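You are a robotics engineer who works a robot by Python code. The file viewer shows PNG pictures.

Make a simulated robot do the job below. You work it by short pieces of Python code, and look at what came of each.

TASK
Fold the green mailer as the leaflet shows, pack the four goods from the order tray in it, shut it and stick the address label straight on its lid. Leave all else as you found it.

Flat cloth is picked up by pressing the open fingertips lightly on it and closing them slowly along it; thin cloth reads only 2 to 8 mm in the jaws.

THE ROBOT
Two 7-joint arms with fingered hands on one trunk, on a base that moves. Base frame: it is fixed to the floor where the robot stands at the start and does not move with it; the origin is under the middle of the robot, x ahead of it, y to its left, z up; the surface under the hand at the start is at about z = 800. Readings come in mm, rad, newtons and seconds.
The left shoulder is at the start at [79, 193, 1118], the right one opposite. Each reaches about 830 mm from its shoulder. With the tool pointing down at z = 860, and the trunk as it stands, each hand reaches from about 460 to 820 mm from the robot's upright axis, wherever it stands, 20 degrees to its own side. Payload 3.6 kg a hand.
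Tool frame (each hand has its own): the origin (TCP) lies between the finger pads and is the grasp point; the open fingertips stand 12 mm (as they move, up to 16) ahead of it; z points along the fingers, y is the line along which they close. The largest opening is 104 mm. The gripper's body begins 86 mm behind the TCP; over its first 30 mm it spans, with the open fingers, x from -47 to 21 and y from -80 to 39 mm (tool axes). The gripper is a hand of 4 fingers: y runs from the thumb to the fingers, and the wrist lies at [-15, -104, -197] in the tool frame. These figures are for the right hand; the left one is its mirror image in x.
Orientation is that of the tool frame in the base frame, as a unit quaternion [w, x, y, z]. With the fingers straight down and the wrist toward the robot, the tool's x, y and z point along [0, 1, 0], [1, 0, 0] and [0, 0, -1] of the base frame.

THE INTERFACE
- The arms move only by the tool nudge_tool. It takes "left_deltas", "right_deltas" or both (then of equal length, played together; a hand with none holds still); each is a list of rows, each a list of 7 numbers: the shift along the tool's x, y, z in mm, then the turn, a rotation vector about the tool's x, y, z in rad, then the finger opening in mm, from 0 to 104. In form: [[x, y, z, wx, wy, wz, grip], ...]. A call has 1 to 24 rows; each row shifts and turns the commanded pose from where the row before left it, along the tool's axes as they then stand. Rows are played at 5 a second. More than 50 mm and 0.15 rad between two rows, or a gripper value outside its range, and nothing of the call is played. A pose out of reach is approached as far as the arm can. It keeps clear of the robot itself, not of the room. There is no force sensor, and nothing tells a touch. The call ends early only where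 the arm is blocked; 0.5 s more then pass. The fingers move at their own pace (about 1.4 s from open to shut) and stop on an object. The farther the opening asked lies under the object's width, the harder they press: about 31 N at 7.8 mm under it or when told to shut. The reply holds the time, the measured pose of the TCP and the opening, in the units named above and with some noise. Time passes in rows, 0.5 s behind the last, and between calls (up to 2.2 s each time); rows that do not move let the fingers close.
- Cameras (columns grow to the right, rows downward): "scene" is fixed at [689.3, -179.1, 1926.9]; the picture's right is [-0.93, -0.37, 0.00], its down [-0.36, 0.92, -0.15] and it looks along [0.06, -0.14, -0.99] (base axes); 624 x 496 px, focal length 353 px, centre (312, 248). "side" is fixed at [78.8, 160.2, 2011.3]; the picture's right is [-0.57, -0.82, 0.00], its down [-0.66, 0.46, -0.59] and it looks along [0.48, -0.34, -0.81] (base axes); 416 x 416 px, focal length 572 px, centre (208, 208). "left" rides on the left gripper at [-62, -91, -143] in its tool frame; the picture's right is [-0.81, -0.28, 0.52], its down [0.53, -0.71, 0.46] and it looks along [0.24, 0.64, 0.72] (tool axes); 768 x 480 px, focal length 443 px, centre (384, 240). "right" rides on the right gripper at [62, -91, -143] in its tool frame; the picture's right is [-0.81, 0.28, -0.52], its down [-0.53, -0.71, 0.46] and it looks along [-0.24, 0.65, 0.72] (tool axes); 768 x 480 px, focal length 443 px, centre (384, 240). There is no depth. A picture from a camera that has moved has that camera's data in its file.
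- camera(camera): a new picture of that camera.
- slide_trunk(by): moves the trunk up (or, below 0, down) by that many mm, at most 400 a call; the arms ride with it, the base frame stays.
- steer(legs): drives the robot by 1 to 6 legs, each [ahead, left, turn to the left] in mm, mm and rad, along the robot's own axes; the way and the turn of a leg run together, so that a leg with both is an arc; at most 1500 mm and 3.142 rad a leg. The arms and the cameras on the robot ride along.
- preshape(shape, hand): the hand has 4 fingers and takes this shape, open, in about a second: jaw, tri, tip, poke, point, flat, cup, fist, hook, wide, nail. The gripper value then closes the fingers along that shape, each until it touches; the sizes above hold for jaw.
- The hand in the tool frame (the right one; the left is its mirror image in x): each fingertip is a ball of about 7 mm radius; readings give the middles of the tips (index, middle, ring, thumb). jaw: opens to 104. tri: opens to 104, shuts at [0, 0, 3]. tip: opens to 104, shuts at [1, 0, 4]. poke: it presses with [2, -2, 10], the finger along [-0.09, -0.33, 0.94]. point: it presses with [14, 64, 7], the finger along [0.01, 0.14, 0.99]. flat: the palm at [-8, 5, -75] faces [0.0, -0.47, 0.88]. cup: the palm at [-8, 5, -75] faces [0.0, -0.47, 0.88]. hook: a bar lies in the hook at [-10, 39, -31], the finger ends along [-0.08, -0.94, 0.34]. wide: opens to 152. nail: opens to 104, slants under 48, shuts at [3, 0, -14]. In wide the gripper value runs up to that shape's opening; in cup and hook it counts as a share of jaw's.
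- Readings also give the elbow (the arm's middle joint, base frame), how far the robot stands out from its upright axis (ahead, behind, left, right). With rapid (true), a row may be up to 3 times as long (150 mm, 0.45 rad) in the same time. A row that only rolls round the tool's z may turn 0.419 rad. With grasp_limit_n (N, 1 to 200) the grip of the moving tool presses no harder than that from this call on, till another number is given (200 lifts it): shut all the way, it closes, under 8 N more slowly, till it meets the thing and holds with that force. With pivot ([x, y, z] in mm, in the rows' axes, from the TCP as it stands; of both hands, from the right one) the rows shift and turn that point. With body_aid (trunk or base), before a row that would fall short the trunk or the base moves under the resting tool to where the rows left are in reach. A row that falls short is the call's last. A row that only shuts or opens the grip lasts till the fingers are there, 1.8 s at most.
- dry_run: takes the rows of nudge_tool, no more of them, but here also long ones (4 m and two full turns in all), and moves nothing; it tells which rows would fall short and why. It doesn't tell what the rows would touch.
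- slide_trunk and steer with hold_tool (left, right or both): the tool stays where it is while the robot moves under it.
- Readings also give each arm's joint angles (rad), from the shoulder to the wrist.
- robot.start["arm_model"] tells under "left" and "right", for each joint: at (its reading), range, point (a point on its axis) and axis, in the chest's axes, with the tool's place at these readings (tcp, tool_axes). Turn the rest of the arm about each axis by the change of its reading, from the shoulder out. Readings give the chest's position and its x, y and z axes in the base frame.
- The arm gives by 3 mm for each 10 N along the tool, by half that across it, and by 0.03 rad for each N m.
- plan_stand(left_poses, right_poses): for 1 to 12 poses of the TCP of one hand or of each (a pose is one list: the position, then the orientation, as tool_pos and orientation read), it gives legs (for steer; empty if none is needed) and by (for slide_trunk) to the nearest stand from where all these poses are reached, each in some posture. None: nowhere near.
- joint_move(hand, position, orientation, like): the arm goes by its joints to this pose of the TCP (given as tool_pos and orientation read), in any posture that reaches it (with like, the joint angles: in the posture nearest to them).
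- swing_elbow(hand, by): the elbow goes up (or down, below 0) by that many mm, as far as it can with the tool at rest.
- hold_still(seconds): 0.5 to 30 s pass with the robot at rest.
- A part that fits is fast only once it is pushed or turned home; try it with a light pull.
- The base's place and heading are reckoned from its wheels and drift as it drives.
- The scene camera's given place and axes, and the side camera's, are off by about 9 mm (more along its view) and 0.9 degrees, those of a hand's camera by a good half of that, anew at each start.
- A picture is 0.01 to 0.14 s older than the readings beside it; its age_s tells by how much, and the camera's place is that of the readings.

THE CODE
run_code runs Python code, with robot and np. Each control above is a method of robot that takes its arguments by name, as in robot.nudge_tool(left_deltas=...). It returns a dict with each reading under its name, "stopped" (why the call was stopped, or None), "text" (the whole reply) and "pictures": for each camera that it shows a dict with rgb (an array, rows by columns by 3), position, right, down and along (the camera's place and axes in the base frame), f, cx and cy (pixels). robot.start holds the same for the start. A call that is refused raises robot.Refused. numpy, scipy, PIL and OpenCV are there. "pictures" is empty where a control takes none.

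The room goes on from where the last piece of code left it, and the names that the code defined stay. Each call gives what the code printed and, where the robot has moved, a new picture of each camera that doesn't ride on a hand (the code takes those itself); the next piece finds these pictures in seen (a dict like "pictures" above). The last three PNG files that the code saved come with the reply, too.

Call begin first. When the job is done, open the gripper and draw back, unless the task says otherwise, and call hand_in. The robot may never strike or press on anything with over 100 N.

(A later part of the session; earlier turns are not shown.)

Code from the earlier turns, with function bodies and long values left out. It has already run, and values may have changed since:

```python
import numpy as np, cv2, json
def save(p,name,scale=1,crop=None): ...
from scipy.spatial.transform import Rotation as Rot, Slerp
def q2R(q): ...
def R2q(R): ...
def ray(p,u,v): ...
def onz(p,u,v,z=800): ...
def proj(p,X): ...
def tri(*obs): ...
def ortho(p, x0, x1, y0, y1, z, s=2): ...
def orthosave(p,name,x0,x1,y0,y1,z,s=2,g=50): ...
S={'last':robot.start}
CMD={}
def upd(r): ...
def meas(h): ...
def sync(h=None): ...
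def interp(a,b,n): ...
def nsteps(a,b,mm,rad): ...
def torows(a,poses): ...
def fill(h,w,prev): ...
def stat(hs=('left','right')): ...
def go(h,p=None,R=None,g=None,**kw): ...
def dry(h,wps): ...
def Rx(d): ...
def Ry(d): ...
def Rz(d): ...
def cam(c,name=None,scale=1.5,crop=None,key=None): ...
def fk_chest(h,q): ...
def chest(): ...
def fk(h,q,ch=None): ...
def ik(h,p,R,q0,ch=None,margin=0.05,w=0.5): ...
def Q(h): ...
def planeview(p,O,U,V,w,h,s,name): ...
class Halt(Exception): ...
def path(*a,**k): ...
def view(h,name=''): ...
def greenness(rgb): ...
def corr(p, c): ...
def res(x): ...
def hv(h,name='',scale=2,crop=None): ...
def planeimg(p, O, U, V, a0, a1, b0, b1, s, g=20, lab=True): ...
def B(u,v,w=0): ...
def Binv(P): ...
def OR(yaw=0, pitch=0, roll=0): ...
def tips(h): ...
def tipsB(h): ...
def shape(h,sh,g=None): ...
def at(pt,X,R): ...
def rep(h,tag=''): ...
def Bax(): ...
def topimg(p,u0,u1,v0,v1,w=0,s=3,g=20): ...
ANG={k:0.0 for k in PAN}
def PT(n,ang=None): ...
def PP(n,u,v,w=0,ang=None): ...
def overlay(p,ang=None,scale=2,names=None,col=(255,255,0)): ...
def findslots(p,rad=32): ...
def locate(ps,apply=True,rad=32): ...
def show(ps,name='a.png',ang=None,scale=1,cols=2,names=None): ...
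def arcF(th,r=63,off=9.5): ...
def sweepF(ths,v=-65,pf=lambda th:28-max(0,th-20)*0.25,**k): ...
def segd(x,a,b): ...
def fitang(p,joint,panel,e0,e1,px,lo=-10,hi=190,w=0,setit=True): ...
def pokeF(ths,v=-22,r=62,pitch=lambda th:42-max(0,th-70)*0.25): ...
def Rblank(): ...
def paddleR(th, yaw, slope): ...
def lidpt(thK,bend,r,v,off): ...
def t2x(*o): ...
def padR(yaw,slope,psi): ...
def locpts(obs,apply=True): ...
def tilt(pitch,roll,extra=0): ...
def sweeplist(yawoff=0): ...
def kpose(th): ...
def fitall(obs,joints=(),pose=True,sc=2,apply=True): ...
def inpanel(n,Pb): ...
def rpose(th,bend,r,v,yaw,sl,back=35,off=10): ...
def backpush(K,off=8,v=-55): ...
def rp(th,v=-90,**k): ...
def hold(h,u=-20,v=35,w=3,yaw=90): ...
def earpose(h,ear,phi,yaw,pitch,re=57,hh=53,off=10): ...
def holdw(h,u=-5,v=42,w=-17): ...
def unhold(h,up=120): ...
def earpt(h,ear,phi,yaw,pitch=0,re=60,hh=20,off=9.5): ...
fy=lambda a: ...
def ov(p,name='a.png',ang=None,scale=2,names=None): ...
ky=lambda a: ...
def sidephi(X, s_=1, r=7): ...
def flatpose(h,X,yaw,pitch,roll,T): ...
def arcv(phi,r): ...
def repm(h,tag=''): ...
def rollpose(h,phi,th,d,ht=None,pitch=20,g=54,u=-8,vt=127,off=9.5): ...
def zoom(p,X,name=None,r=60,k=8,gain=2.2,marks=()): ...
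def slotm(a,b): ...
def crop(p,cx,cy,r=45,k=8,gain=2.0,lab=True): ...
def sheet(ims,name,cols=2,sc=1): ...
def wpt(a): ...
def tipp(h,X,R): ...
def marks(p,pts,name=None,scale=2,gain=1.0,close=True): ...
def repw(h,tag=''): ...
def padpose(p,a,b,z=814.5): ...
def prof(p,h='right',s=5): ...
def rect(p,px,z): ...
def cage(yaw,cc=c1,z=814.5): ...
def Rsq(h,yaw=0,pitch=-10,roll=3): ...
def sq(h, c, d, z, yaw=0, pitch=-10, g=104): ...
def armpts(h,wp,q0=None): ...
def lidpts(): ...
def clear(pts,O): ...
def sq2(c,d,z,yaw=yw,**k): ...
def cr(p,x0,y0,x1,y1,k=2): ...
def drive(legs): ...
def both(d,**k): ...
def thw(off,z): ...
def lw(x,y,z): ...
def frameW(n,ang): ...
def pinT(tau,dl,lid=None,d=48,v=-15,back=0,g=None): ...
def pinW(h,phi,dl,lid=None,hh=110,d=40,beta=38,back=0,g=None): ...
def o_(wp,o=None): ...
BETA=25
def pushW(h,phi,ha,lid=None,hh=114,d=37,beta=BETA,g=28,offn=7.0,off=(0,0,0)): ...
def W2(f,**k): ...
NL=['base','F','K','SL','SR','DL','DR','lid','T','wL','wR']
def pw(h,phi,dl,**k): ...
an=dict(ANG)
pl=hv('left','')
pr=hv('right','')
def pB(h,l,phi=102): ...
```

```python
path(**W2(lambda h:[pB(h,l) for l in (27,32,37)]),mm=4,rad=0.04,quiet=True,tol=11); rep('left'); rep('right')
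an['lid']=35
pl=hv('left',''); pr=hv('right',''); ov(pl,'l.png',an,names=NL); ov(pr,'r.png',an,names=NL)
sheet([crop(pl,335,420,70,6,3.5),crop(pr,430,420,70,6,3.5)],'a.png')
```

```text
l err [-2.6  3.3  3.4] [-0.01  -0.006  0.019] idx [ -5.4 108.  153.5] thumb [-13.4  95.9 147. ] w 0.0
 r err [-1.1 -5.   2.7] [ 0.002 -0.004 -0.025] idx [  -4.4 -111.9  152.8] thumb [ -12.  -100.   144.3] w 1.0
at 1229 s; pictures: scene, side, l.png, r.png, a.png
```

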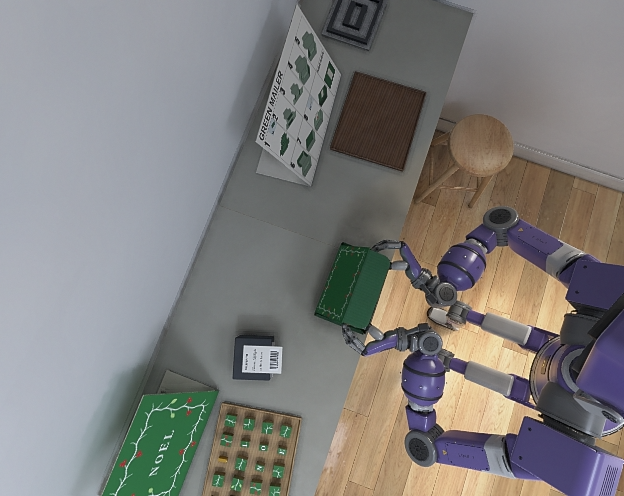

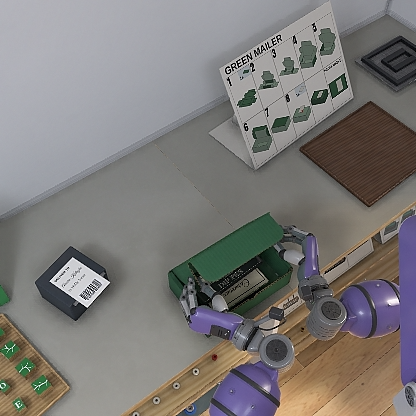

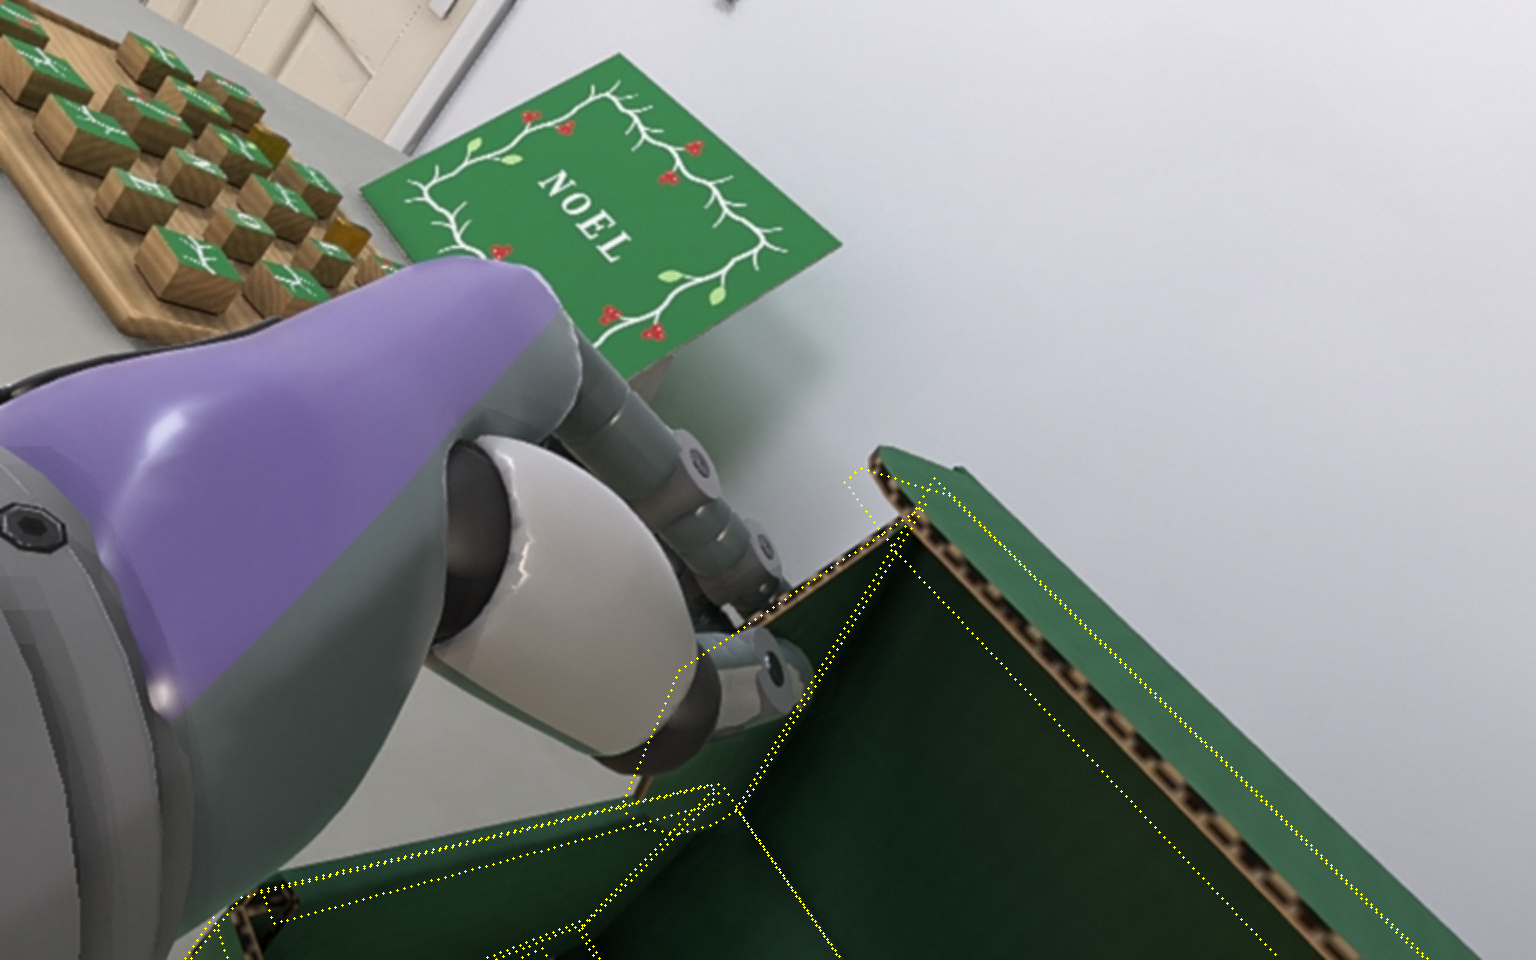

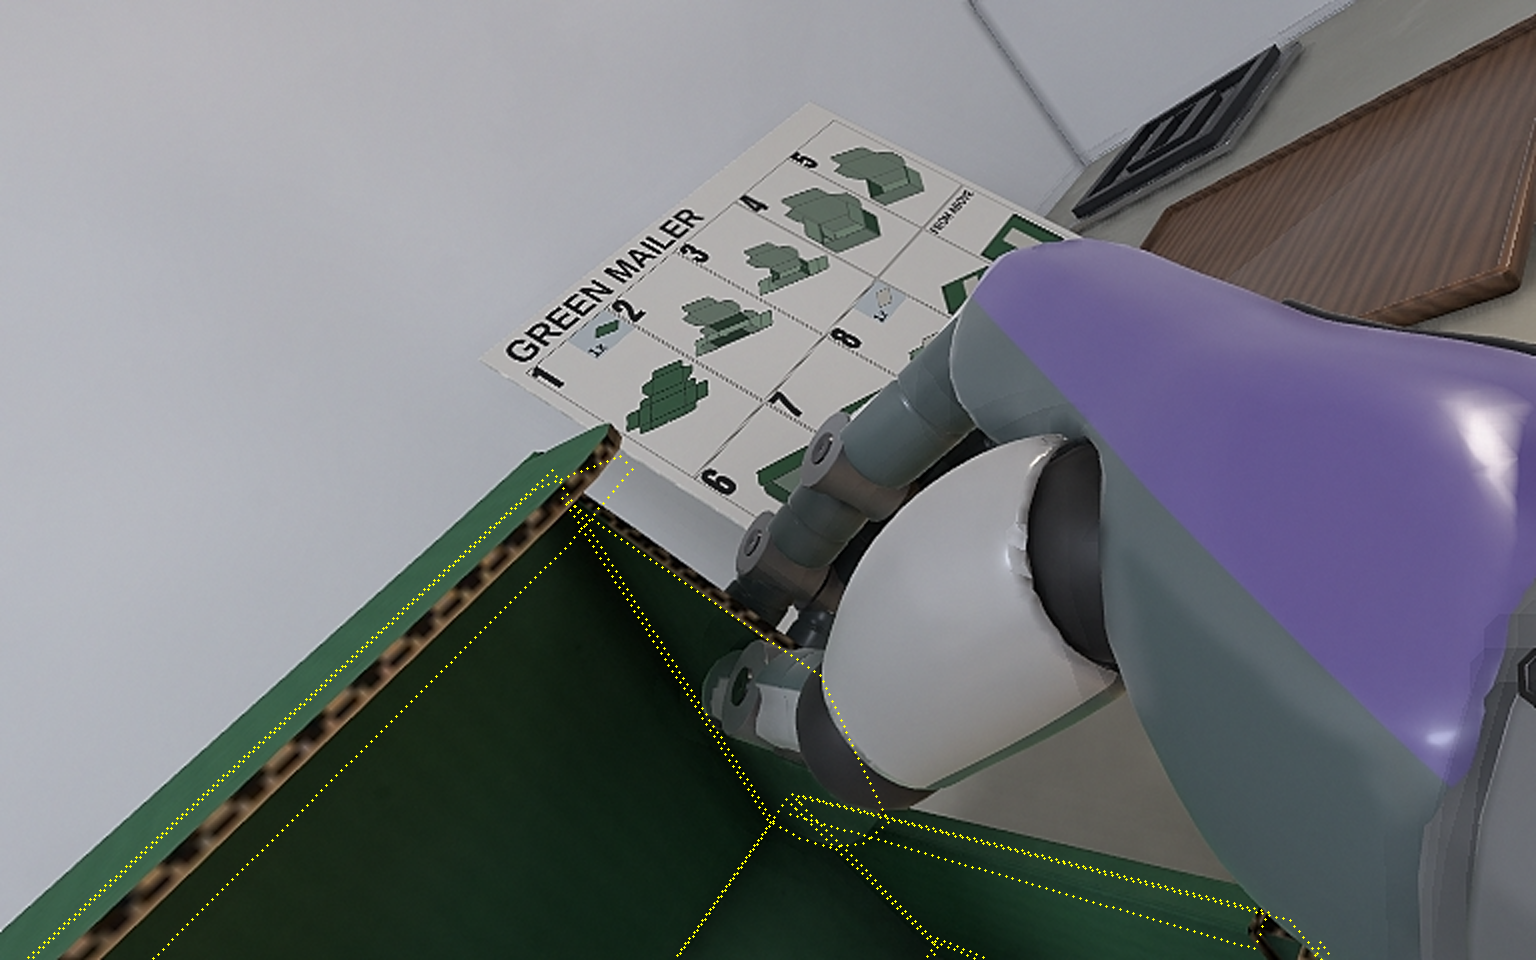

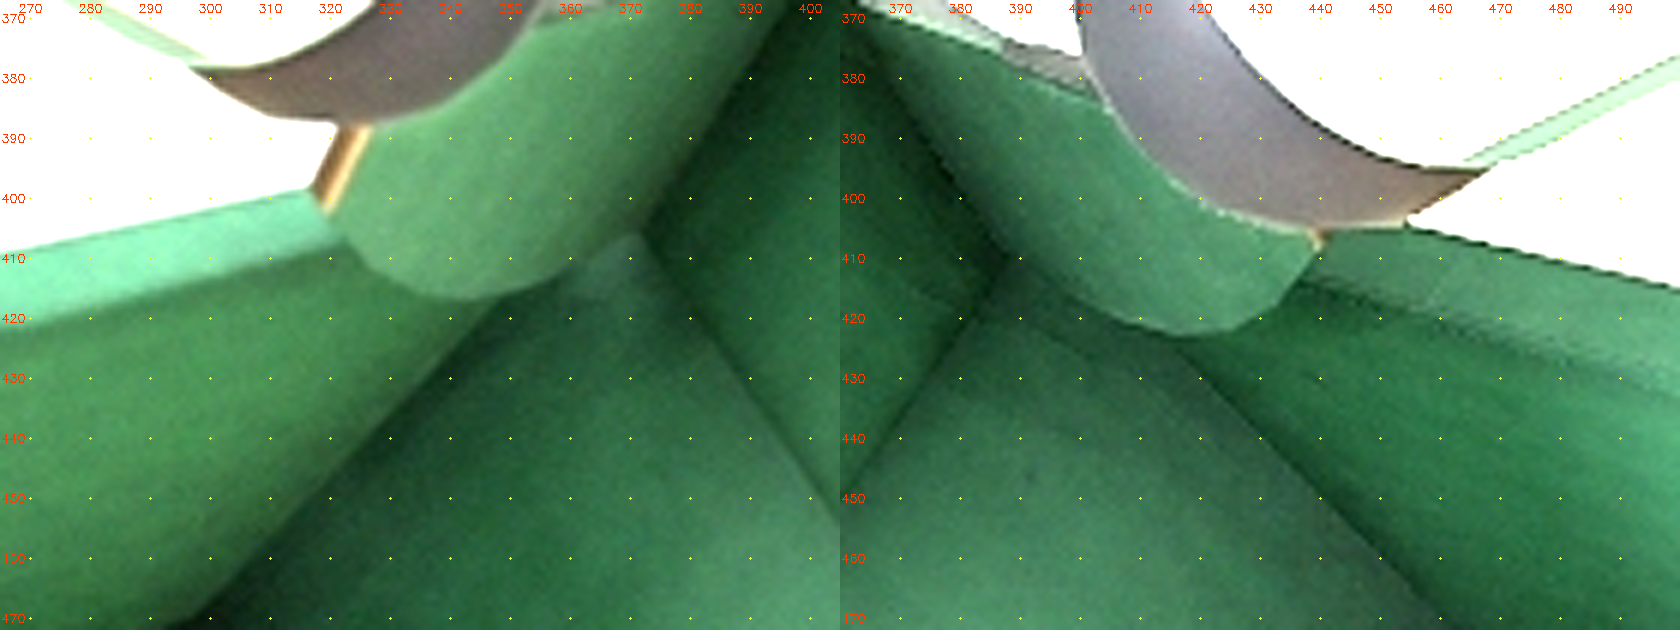

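```python
path(**W2(lambda h:[pB(h,l) for l in (43,49)]),mm=4,rad=0.04,quiet=True,tol=11); rep('left'); rep('right'); print(tipsB('left').round(0),tipsB('right').round(0))
an['lid']=45
pl=hv('left',''); pr=hv('right',''); ov(pl,'l.png',an,names=NL); ov(pr,'r.png',an,names=NL)
sheet([crop(pl,345,420,70,6,4),crop(pr,420,420,70,6,4)],'a.png')
```

```text
l err [-2.1  2.9  1.7] [-0.011 -0.011  0.013] idx [-18.5 108.5 133. ] thumb [-24.1  94.9 124.1] w 0.0
 r err [-0.1 -2.7 -0.5] [ 0.006 -0.    -0.019] idx [ -17.7 -111.1  128.7] thumb [-24.  -97.8 119.9] w 0.0
[[-19. 108. 133.]
 [-20. 109. 117.]
 [-27. 111.  99.]
 [-24.  95. 124.]] [[ -18. -111.  129.]
 [ -19. -111.  111.]
 [ -26. -113.   94.]
 [ -24.  -98.  120.]]
at 1232 s; pictures: scene, side, l.png, r.png, a.png
```

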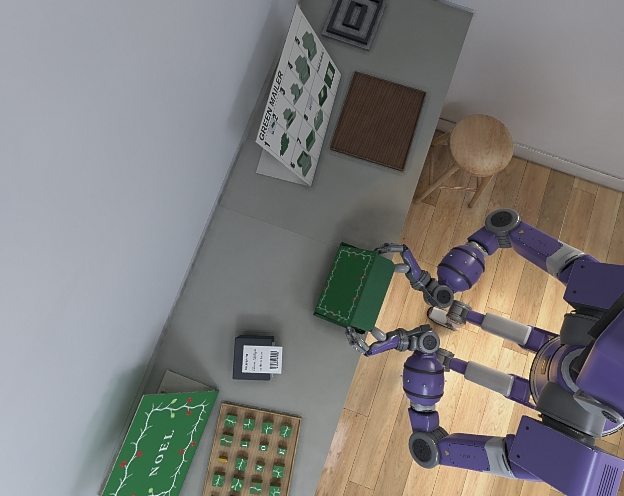

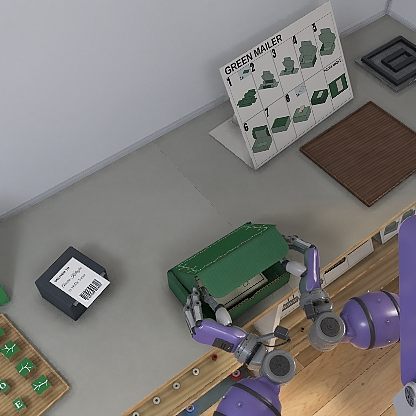

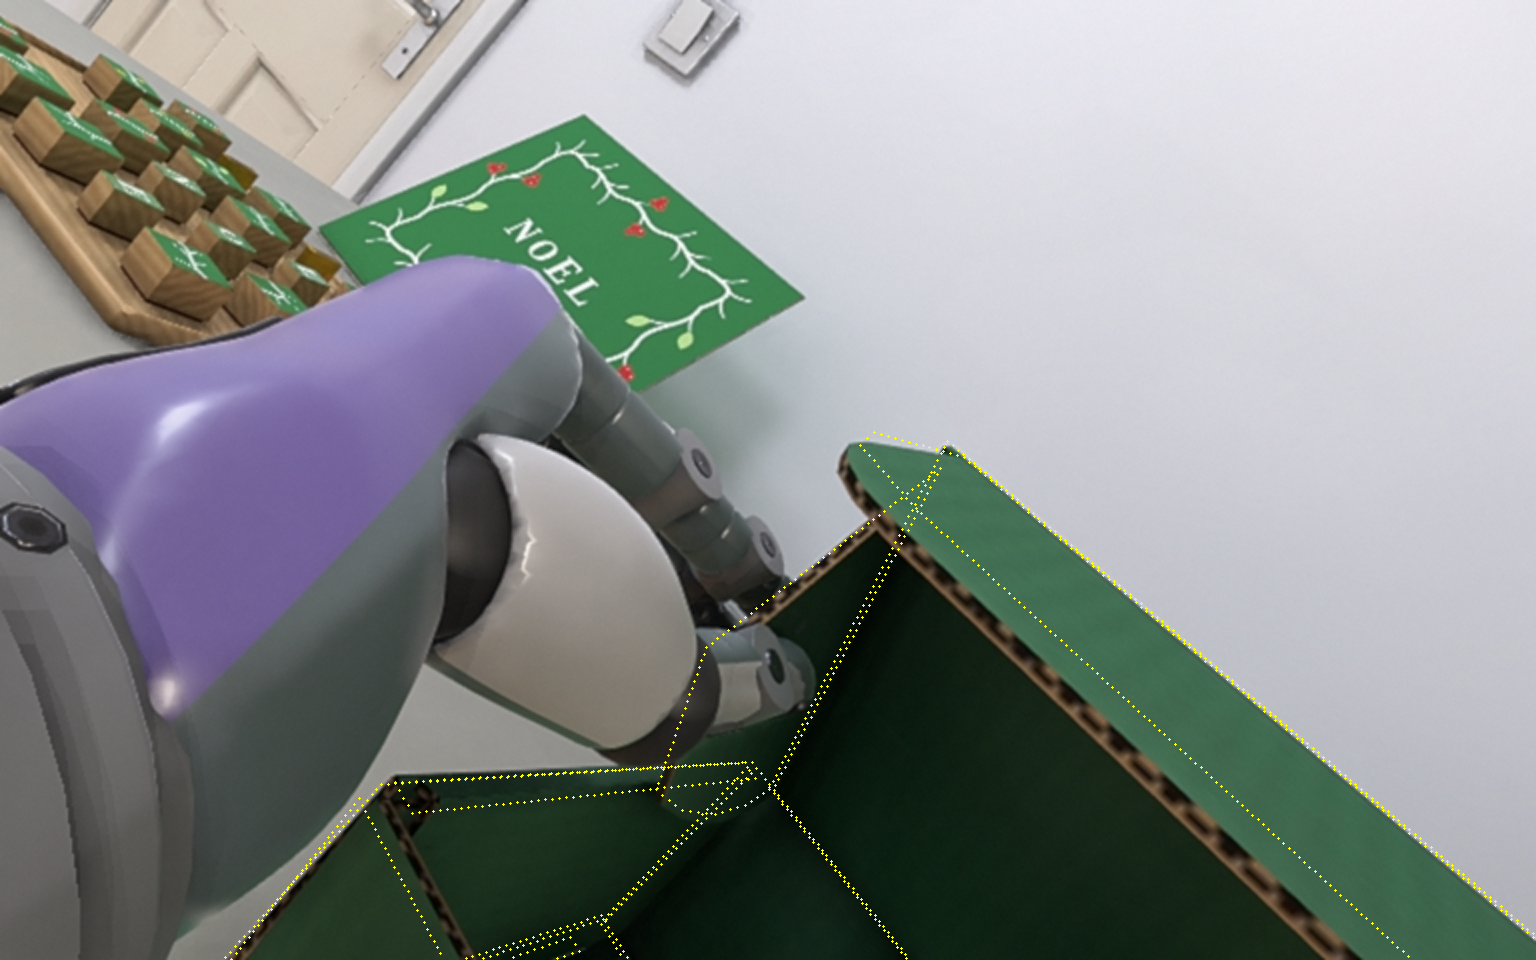

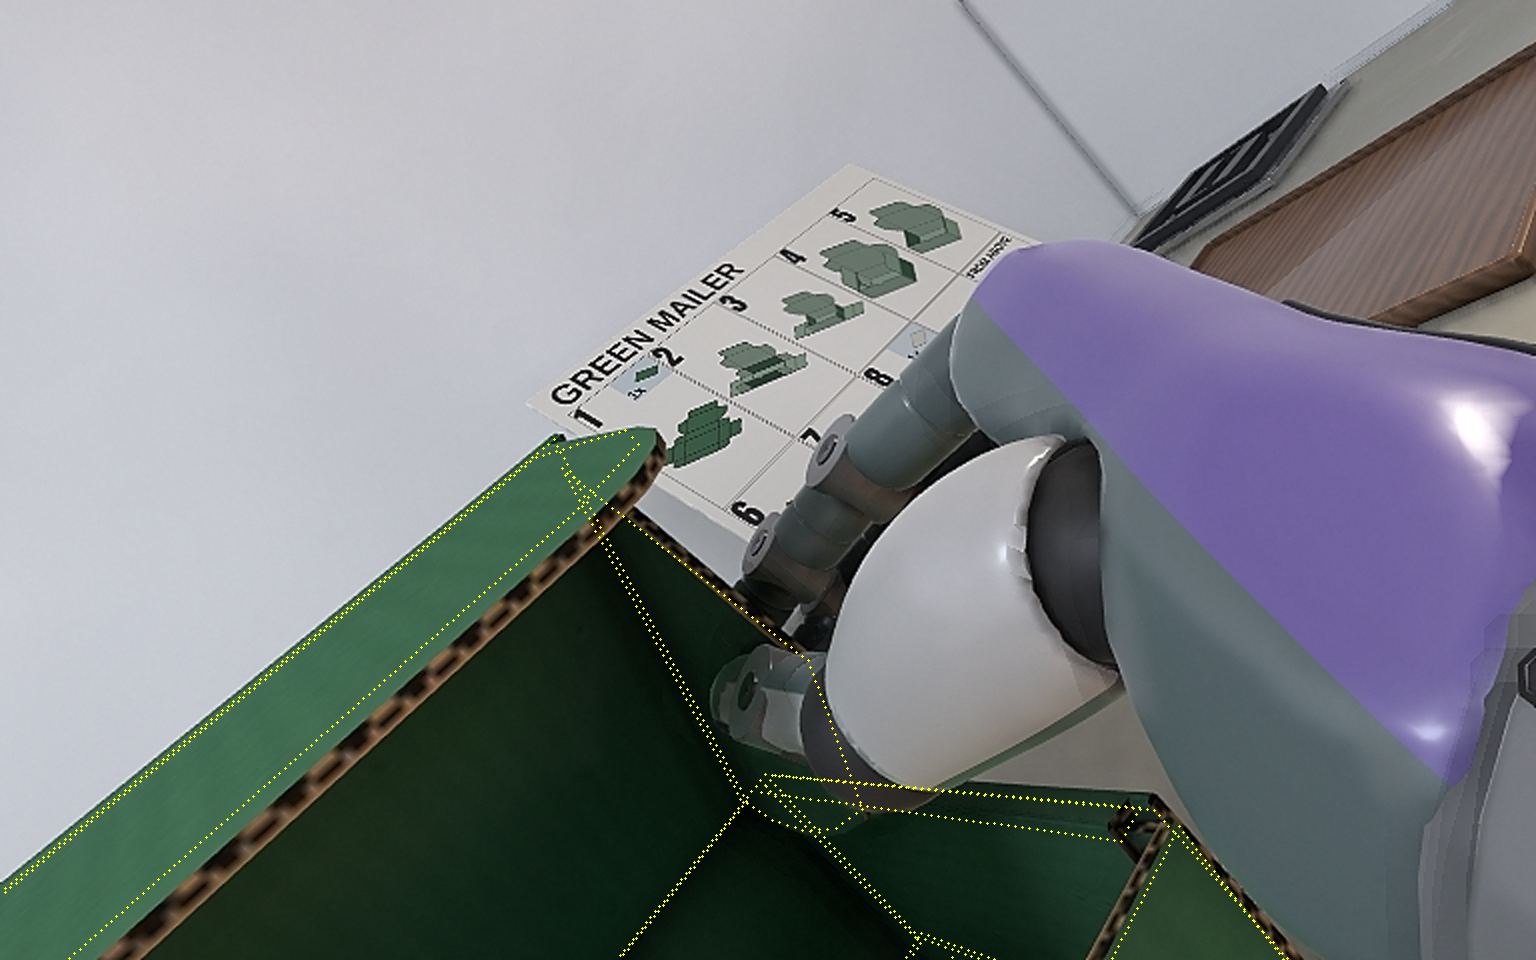

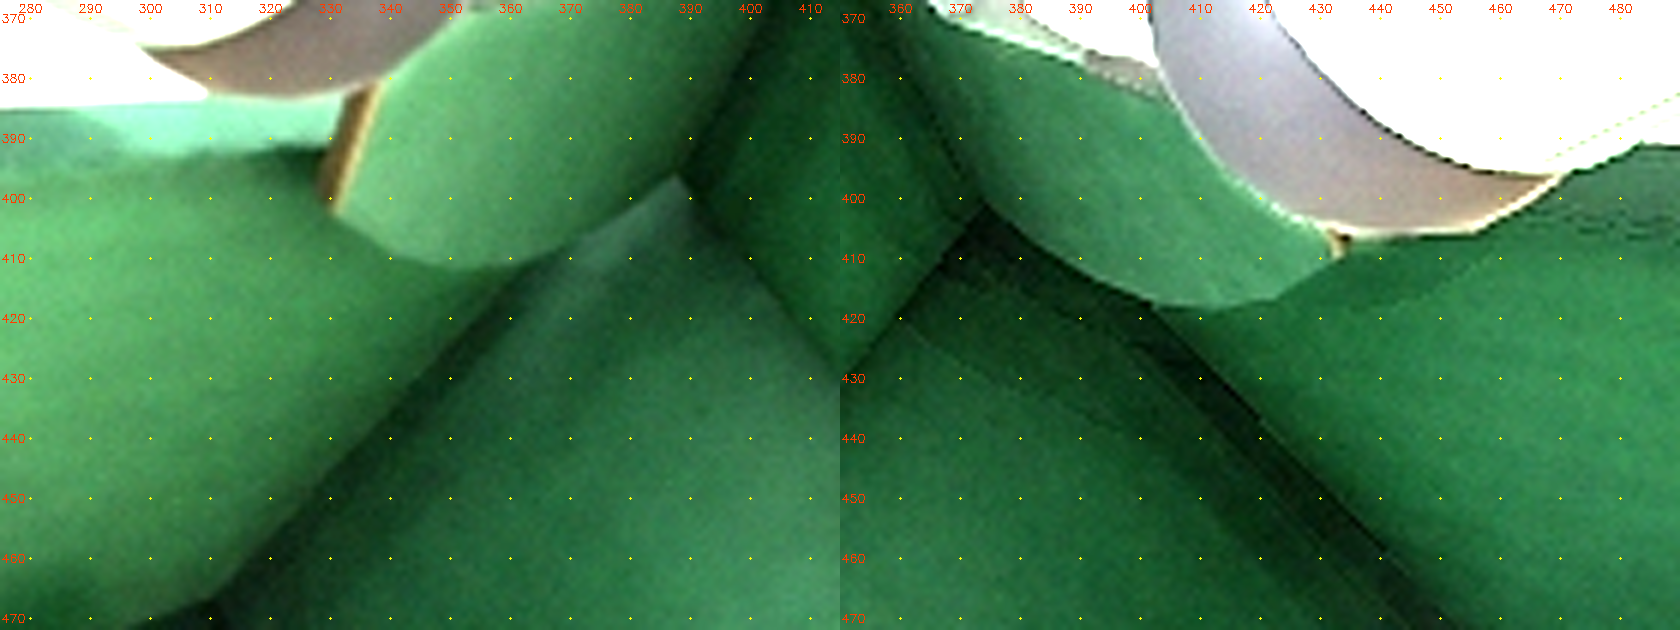

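```python
U_,V_,W_=Bax()
path(L=[(CMD['left'][0]+5*V_,CMD['left'][1],None)],Rr=[(CMD['right'][0]-4*V_,CMD['right'][1],None)],mm=1.5,quiet=True,tol=11); rep('left'); rep('right')
go('left',g=32,quiet=True); rep('right')
go('left',CMD['left'][0]-42*U_+3*V_+6*W_,mm=8,quiet=True)
path(L=[(B(-90,190,150),CMD['left'][1],None),(B(-30,230,200),OR(-60,28),None)],quiet=True); rep('right')
an['lid']=46; pl=hv('left',''); ov(pl,'l.png',an,names=NL)
```

```text
l err [-1.4  1.6  1. ] [-0.009 -0.004  0.006] idx [-18.  110.1 132.3] thumb [-23.5  98.6 123.3] w 0.0
 r err [-1.2 -2.1  1.5] [ 0.004 -0.005 -0.01 ] idx [ -19.5 -113.8  129.7] thumb [ -24.8 -101.7  119.3] w 0.0
 r err [-0.9  0.8  0.3] [ 0.005  0.    -0.006] idx [ -20.4 -108.6  128.3] thumb [-24.9 -97.6 117. ] w 0.5
 r err [-0.5  1.4  0.8] [ 0.003  0.003 -0.005] idx [ -18.9 -108.4  127.8] thumb [-24.4 -97.2 119.4] w 0.0
at 1241 s; pictures: scene, side, l.png
```

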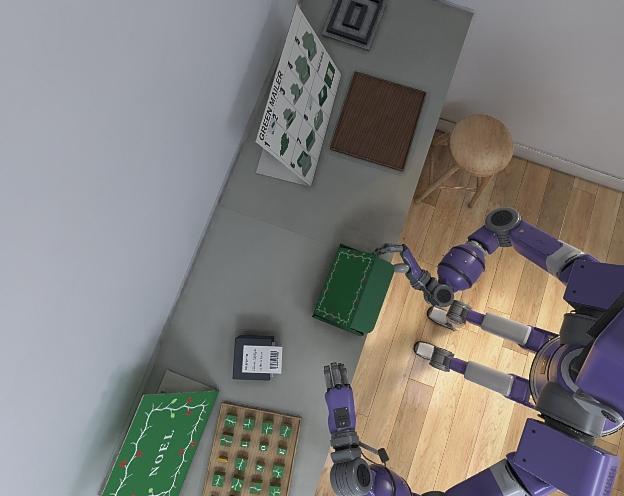

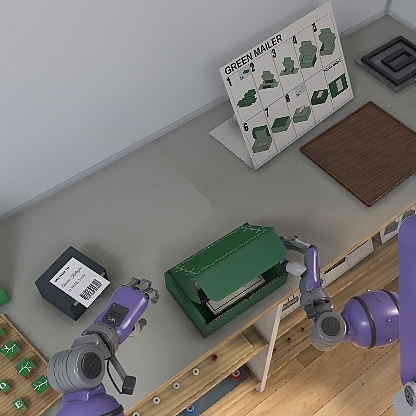

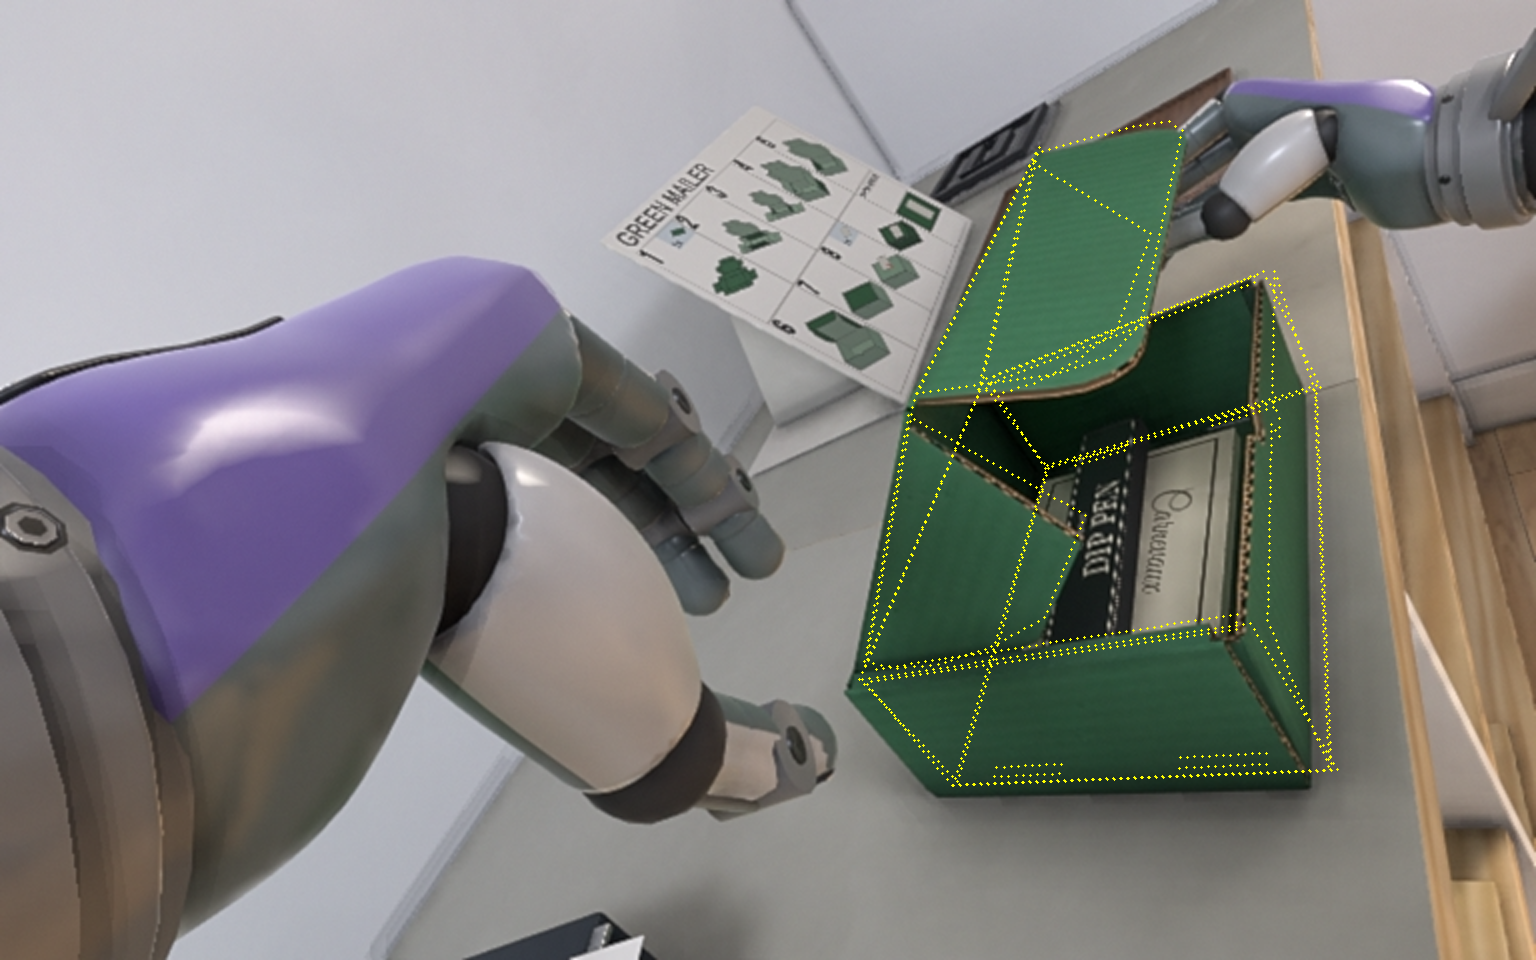

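```python
ANG.update(lid=46,wL=89,wR=90,T=63)
fitall([(pl,(1311,788),'base',(-78,119,-2)),(pl,(938,797),'base',(78,119,-2)),(pl,(1213,624),'DL',(-73.5,199.5,-1.5)),(pl,(1259,281),'DR',(-73.5,-190,-1.5)),(pl,(1243,634),'F',(-149.2,116.5,-1.5)),(pl,(847,691),'K',(149.2,116.5,-1.5)),
        (pl,(910,405),'lid',(298.6,107.5,-1)),(pl,(1036,155),'lid',(298.6,-107.5,-1)),(pl,(1079,538),'wL',(269,170.5,0)),(pl,(1146,337),'T',(365,80,0)),(pl,(1186,140),'T',(365,-80,0))],joints=('lid','T','K','F'))
def corner(h,lid,tau,dT,sL,v,off=7.0,yaw=0,dz=0,info=False):
    an=dict(ANG); an['lid']=lid; an['T']=tau
    T_=PP('T',298.6+dT,v,-off,an); F_=PP('lid',298.6-sL,v,-off,an); d=F_-T_
    pitch=np.degrees(np.arctan2(d[2],d[0])); g=np.hypot(d[0],d[2])-14
    R=OR(yaw,pitch); 
    if info: print('thumb',T_.round(0),'fing',F_.round(0),'pitch',round(pitch,1),'g',round(g,1))
    return (at([0,0,3.8],B(*(T_+F_)/2),R)+[0,0,dz],R,float(g))
L0=ANG['lid']; T0=ANG['T']
for a in [(L0,T0,32,10),(55,T0,32,14),(66,T0,32,18),(66,80,38,20),(68,98,42,22)]: corner('left',*a,40,info=True)
wp=corner('left',L0,T0,32,10,40)
path(L=[(B(-40,150,260),OR(-30,10),wp[2]),(wp[0]+[0,0,45],wp[1],wp[2]),(wp[0]+[0,0,14],wp[1],wp[2])],quiet=True,grasp_limit_n=200); rep('left')
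pl=hv('left',''); ov(pl,'l.png',names=NL); pr=hv('right',''); ov(pr,'r.png',names=NL)
```

```text
pose [ 569.2 -233.3] 0.92 {'lid': np.float64(44.6), 'T': np.float64(62.4), 'K': np.float64(88.1), 'F': np.float64(85.9)} res [ 3.  1.  0. -1.  0. -2. -6. -1.  0.  2.  1. -2. -1.  3.  3. -2.  0. -1. -3.  1.  1. -1.]
thumb [-55.  40. 179.] fing [-11.  40. 178.] pitch -0.9 g 29.7
thumb [-72.  40. 153.] fing [-26.  40. 158.] pitch 5.9 g 32.5
thumb [-85.  40. 123.] fing [-37.  40. 134.] pitch 13.8 g 35.5
thumb [-83.  40. 110.] fing [-35.  40. 134.] pitch 26.6 g 39.4
thumb [-75.  40.  93.] fing [-35.  40. 129.] pitch 41.6 g 39.2
left hand would fall short: row 5, 6, 7, 8, 9, 10 (row 5: joint 6, 7 at its end (1 is at the shoulder); short by 11.0 mm and 0.07 rad; another posture of the arm reaches the last pose; with body_aid the robot looks for a place from which the rows are in reach)
left fingertips at the last pose, as now bent (base frame): [[557.0, -201.0, 994.0], [557.0, -184.0, 994.0], [558.0, -168.0, 998.0], [510.0, -195.0, 996.0]]
Traceback (most recent call last):
  File "code232", line 14, in <module>
    path(L=[(B(-40,150,260),OR(-30,10),wp[2]),(wp[0]+[0,0,45],wp[1],wp[2]),(wp[0]+[0,0,14],wp[1],wp[2])],quiet=True,grasp_limit_n=200); rep('left')
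    ~~~~^^^^^^^^^^^^^^^^^^^^^^^^^^^^^^^^^^^^^^^^^^^^^^^^^^^^^^^^^^^^^^^^^^^^^^^^^^^^^^^^^^^^^^^^^^^^^^^^^^^^^^^^^^^^^^^^^^^^^^^^^^^^^^
  File "code10", line 8, in path
    with contextlib.redirect_stdout(buf): return _old(*a,**k)
                                                 ~~~~^^^^^^^^
Halt: dry run falls short (chunk at row 0 of 12)
at 1241 s; pictures: scene, side
```

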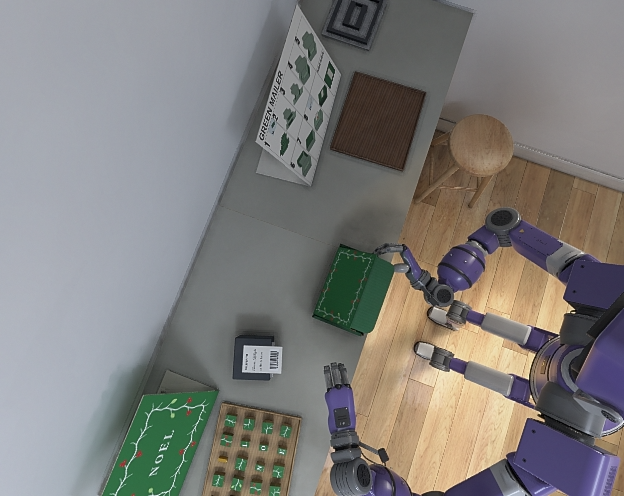

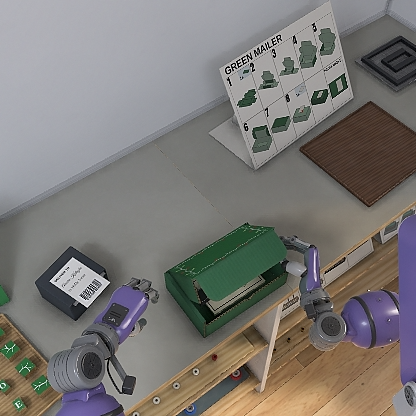

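```python
print(S['last']['left_joint angles'],S['last']['left_elbow'])
upd(robot.swing_elbow(hand='left',by=150)); print(S['last']['left_joint angles'],S['last']['left_elbow'],S['last']['stopped']); rep('left')
wps=[(B(-40,150,245),OR(-30,12),wp[2]),(wp[0]+[0,0,35],wp[1],wp[2]),(wp[0]+[0,0,14],wp[1],wp[2])]
dry('left',wps+[corner('left',66,T0,32,18,40),corner('left',68,98,42,22,40)])
```

```text
[1.258, 1.019, -0.34, 1.669, -1.253, 1.133, 2.424] [182.1, 207.3, 1012.3]
[2.464, 1.262, -2.005, 1.665, -0.468, 0.695, 1.955] [164.5, 235.3, 1153.3] None
 l err [-0.5 -0.7 -1.3] [-0.001  0.001 -0.004] idx [-31.9 204.3 204.9] thumb [-48.9 242.6 184.7] w 31.3
left hand would fall short: row 2, 3, 4, 5 (row 2: joint 6, 7 at its end (1 is at the shoulder); short by 115.0 mm and 0.576 rad; another posture of the arm reaches the last pose; with body_aid the robot looks for a place from which the rows are in reach)
left fingertips at the last pose, as now bent (base frame): [[529.0, -201.0, 929.0], [529.0, -184.0, 929.0], [527.0, -168.0, 932.0], [494.0, -196.0, 898.0]]
at 1244 s; pictures: scene, side
```

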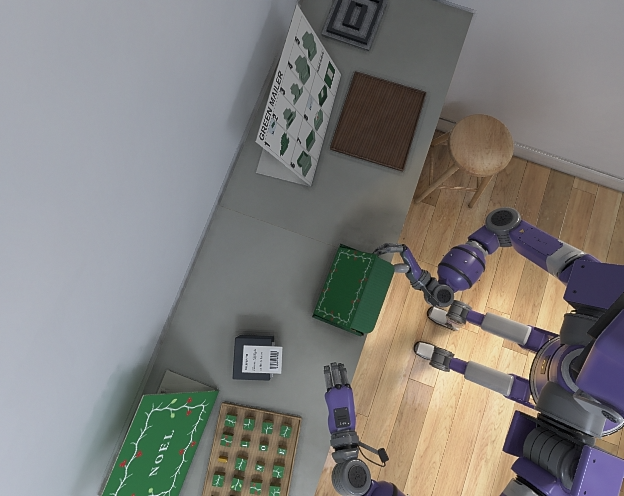

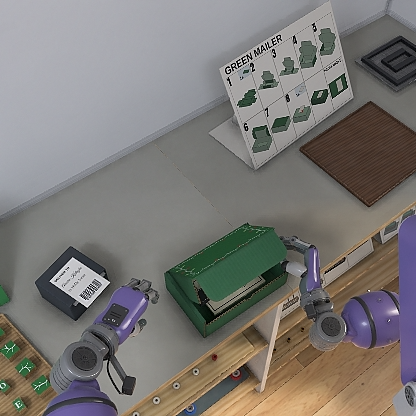

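```python
def R2q(R):
    x,y,z,w=Rot.from_matrix(R).as_quat(); return [float(w),float(x),float(y),float(z)]
go('left',[500,130,1040],OR(-45,25),quiet=True); print(S['last']['left_joint angles'])
pt,Rt=np.array([500,90,1030.]),OR(-35,10)
q,e1,e2=ik('left',pt,Rt,np.array([2.1,1.0,-1.45,1.9,1.5,-0.9,0.4])); print(q.round(2),e1,e2)
r=upd(robot.joint_move(hand='left',position=pt.tolist(),orientation=R2q(Rt),like=q.tolist())); print(r['stopped'],r['left_joint angles']); CMD['left'][0]=pt; CMD['left'][1]=Rt; rep('left'); rep('right')
dry('left',wps+[corner('left',66,T0,32,18,40),corner('left',68,98,42,22,40)])
```

```text
[2.615, 1.503, -1.946, 1.576, -0.733, 0.911, 2.199]
[ 2.14  1.42 -1.35  1.77  1.82 -1.02 -0.26] 0.0010007268119305043 1.0267761195219404e-05
None [2.389, 1.424, -1.6, 1.773, 1.857, -0.993, -0.267]
 l err [-0.9 -0.6  1.2] [-0.003 -0.004  0.004] idx [-49.2 306.8 227.5] thumb [-84. 337. 221.] w 31.3
 r err [-0.9  1.8  0.7] [ 0.003  0.002 -0.002] idx [ -22.6 -111.5  127.7] thumb [ -28.5 -100.1  120.3] w 0.3
every row is in reach
left fingertips at the last pose, as now bent (base frame): [[531.0, -200.0, 929.0], [531.0, -183.0, 929.0], [528.0, -167.0, 933.0], [495.0, -194.0, 899.0]]
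at 1249 s; pictures: scene, side
```

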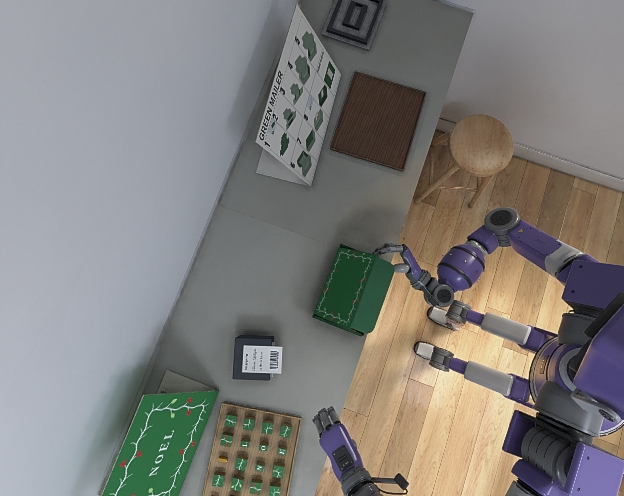

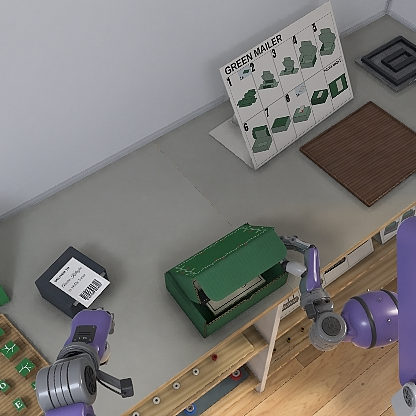

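```python
path(L=wps,quiet=True,grasp_limit_n=200); rep('left')
pl=hv('left',''); ov(pl,'l.png',names=NL); pr=hv('right',''); ov(pr,'r.png',names=NL)
```

```text
l err [-0.4 -0.1 -0.1] [ 0.001  0.002 -0.005] idx [-11.4  33.8 191.7] thumb [-57.4  39.9 193.7] w 29.5
at 1252 s; pictures: scene, side, l.png, r.png
```

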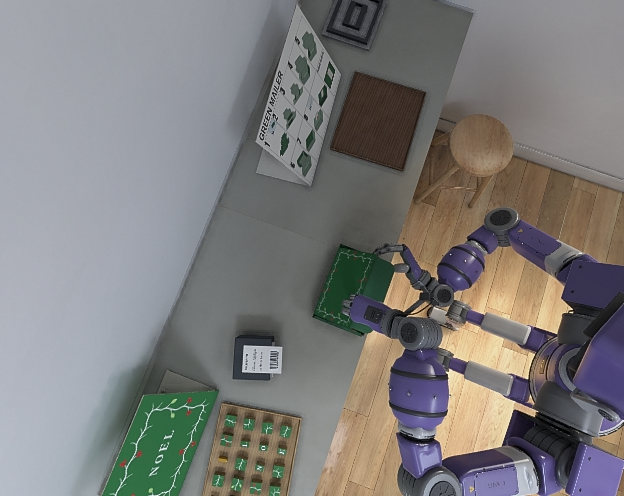

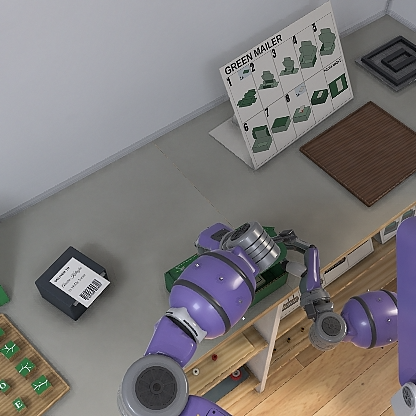

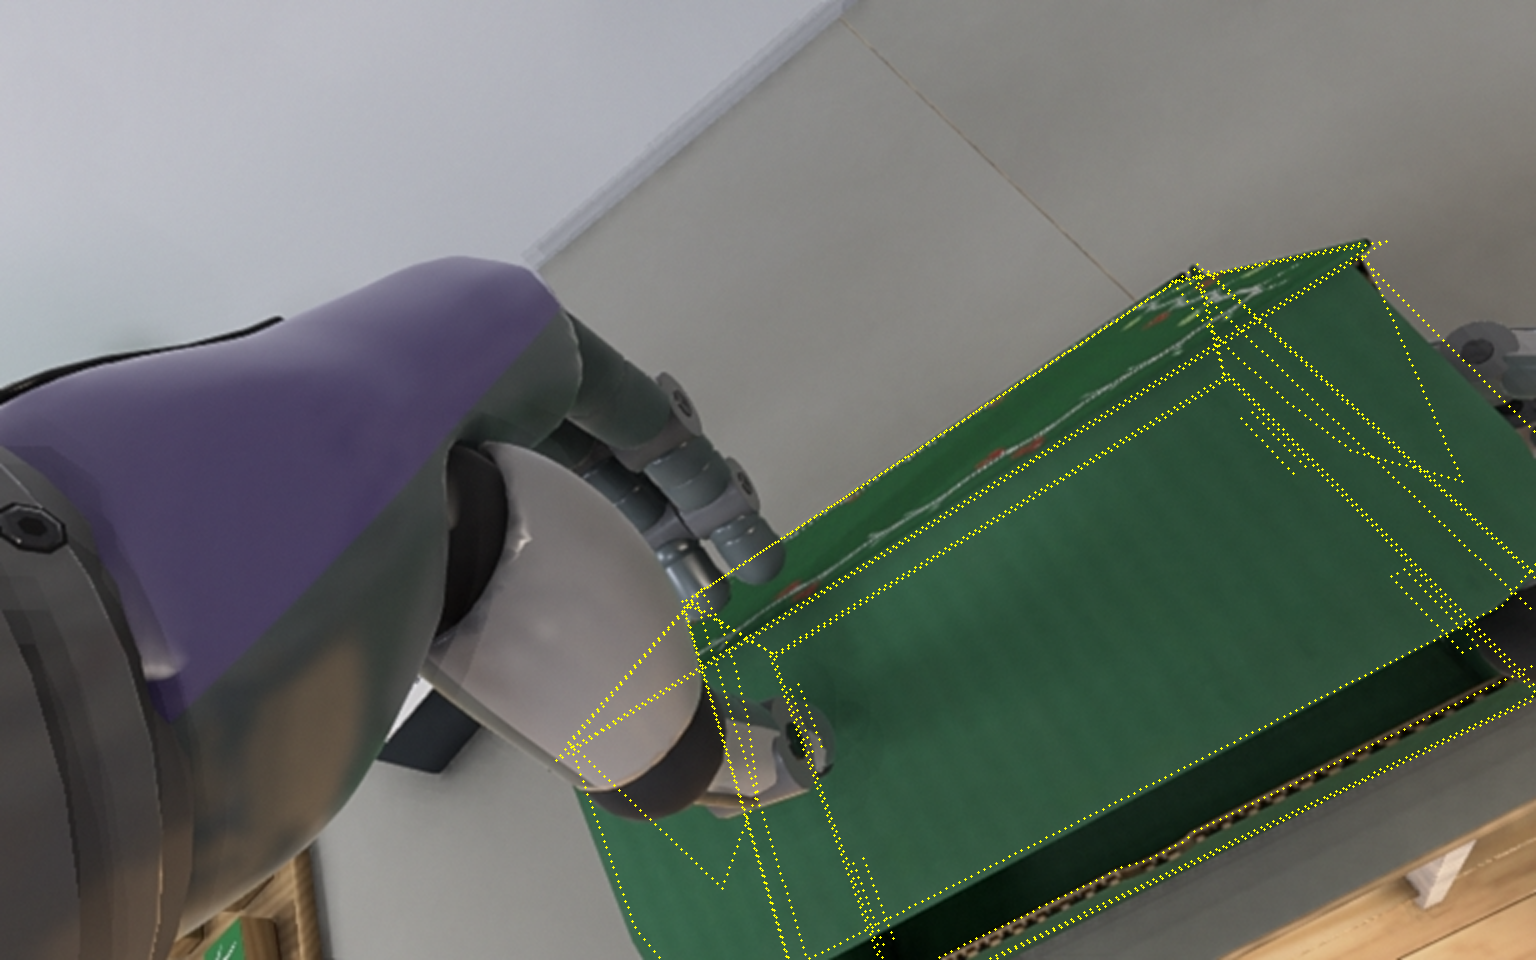

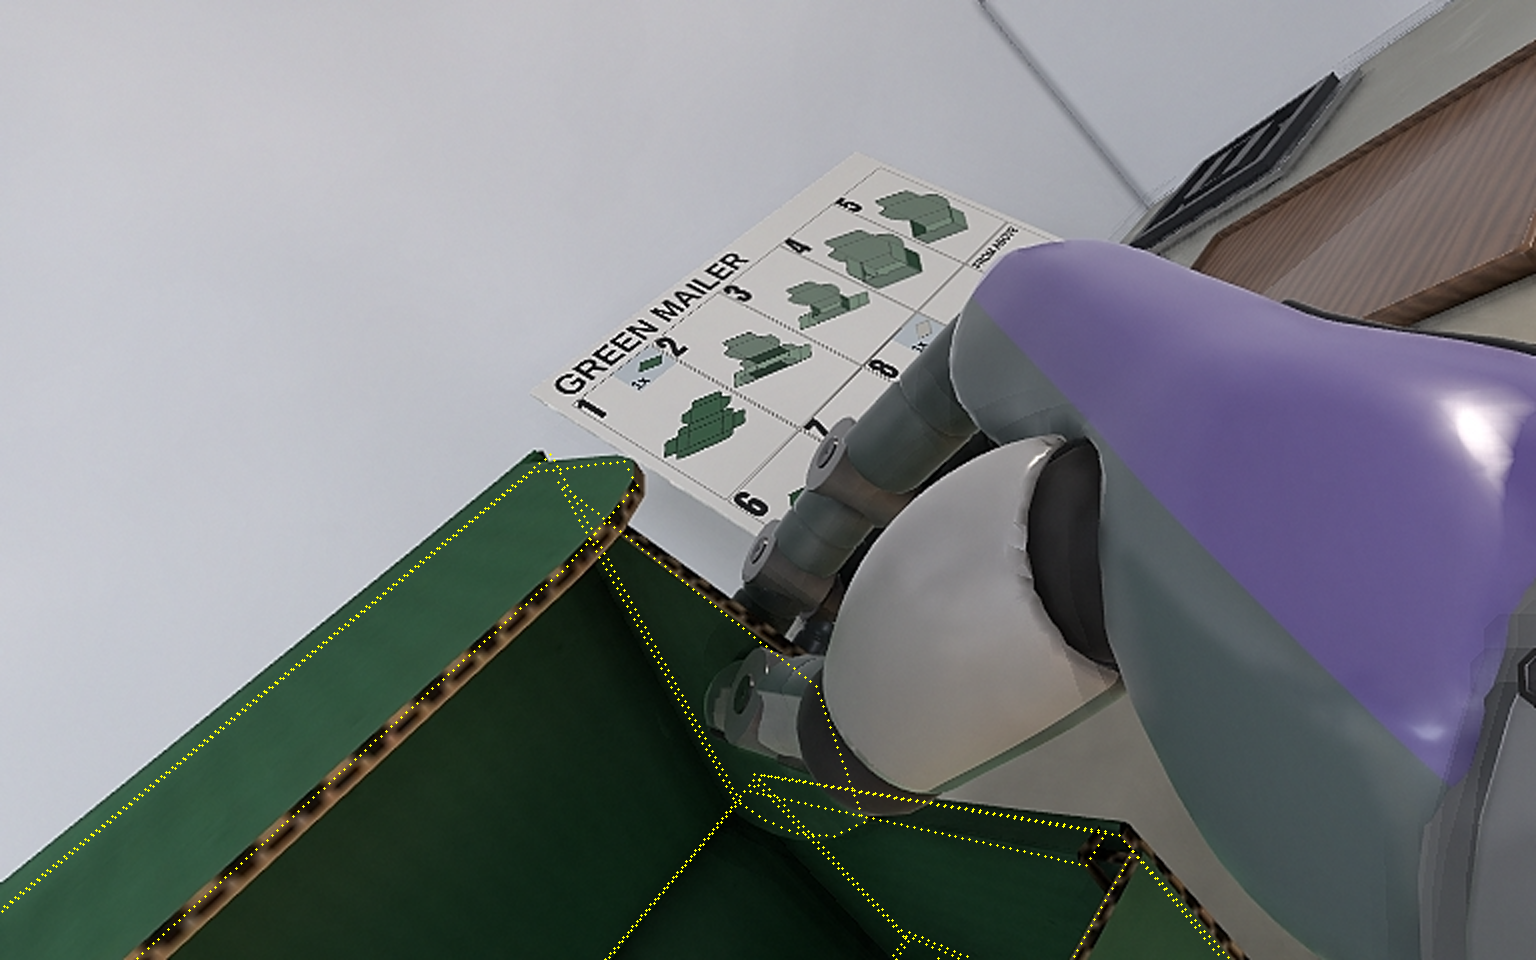

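```python
path(L=[(wp[0]+[1,0,0],wp[1],wp[2])],mm=4,quiet=True); rep('left')
go('right',g=32,quiet=True); rep('left')
go('right',CMD['right'][0]-42*U_-5*V_+4*W_,mm=8,quiet=True)
pr=hv('right',''); ov(pr,'a.png',names=NL)
path(Rr=[(B(-100,-170,135),CMD['right'][1],None),(B(-70,-200,170),OR(25,45),None),(B(-30,-220,190),OR(45,20),None)],quiet=True); rep('left'); print(S['last']['right_joint angles'])
pr=hv('right',''); ov(pr,'r.png',names=NL)
```

```text
l err [ 0.7  0.  -0.7] [ 0.001  0.002 -0.005] idx [ -9.3  33.9 177.1] thumb [-55.3  40.  179.1] w 29.6
 l err [ 0.   0.8 -0.3] [ 0.001  0.002 -0.005] idx [-10.1  35.4 178.6] thumb [-55.9  40.8 179.5] w 32.0
 l err [ 0.   0.6 -0.6] [ 0.001  0.002 -0.005] idx [-10.4  34.4 177.3] thumb [-54.7  40.5 179.5] w 31.4
[2.363, 1.194, -1.819, 1.801, 1.984, -0.574, -0.393]
at 1262 s; pictures: scene, side, a.png, r.png
```

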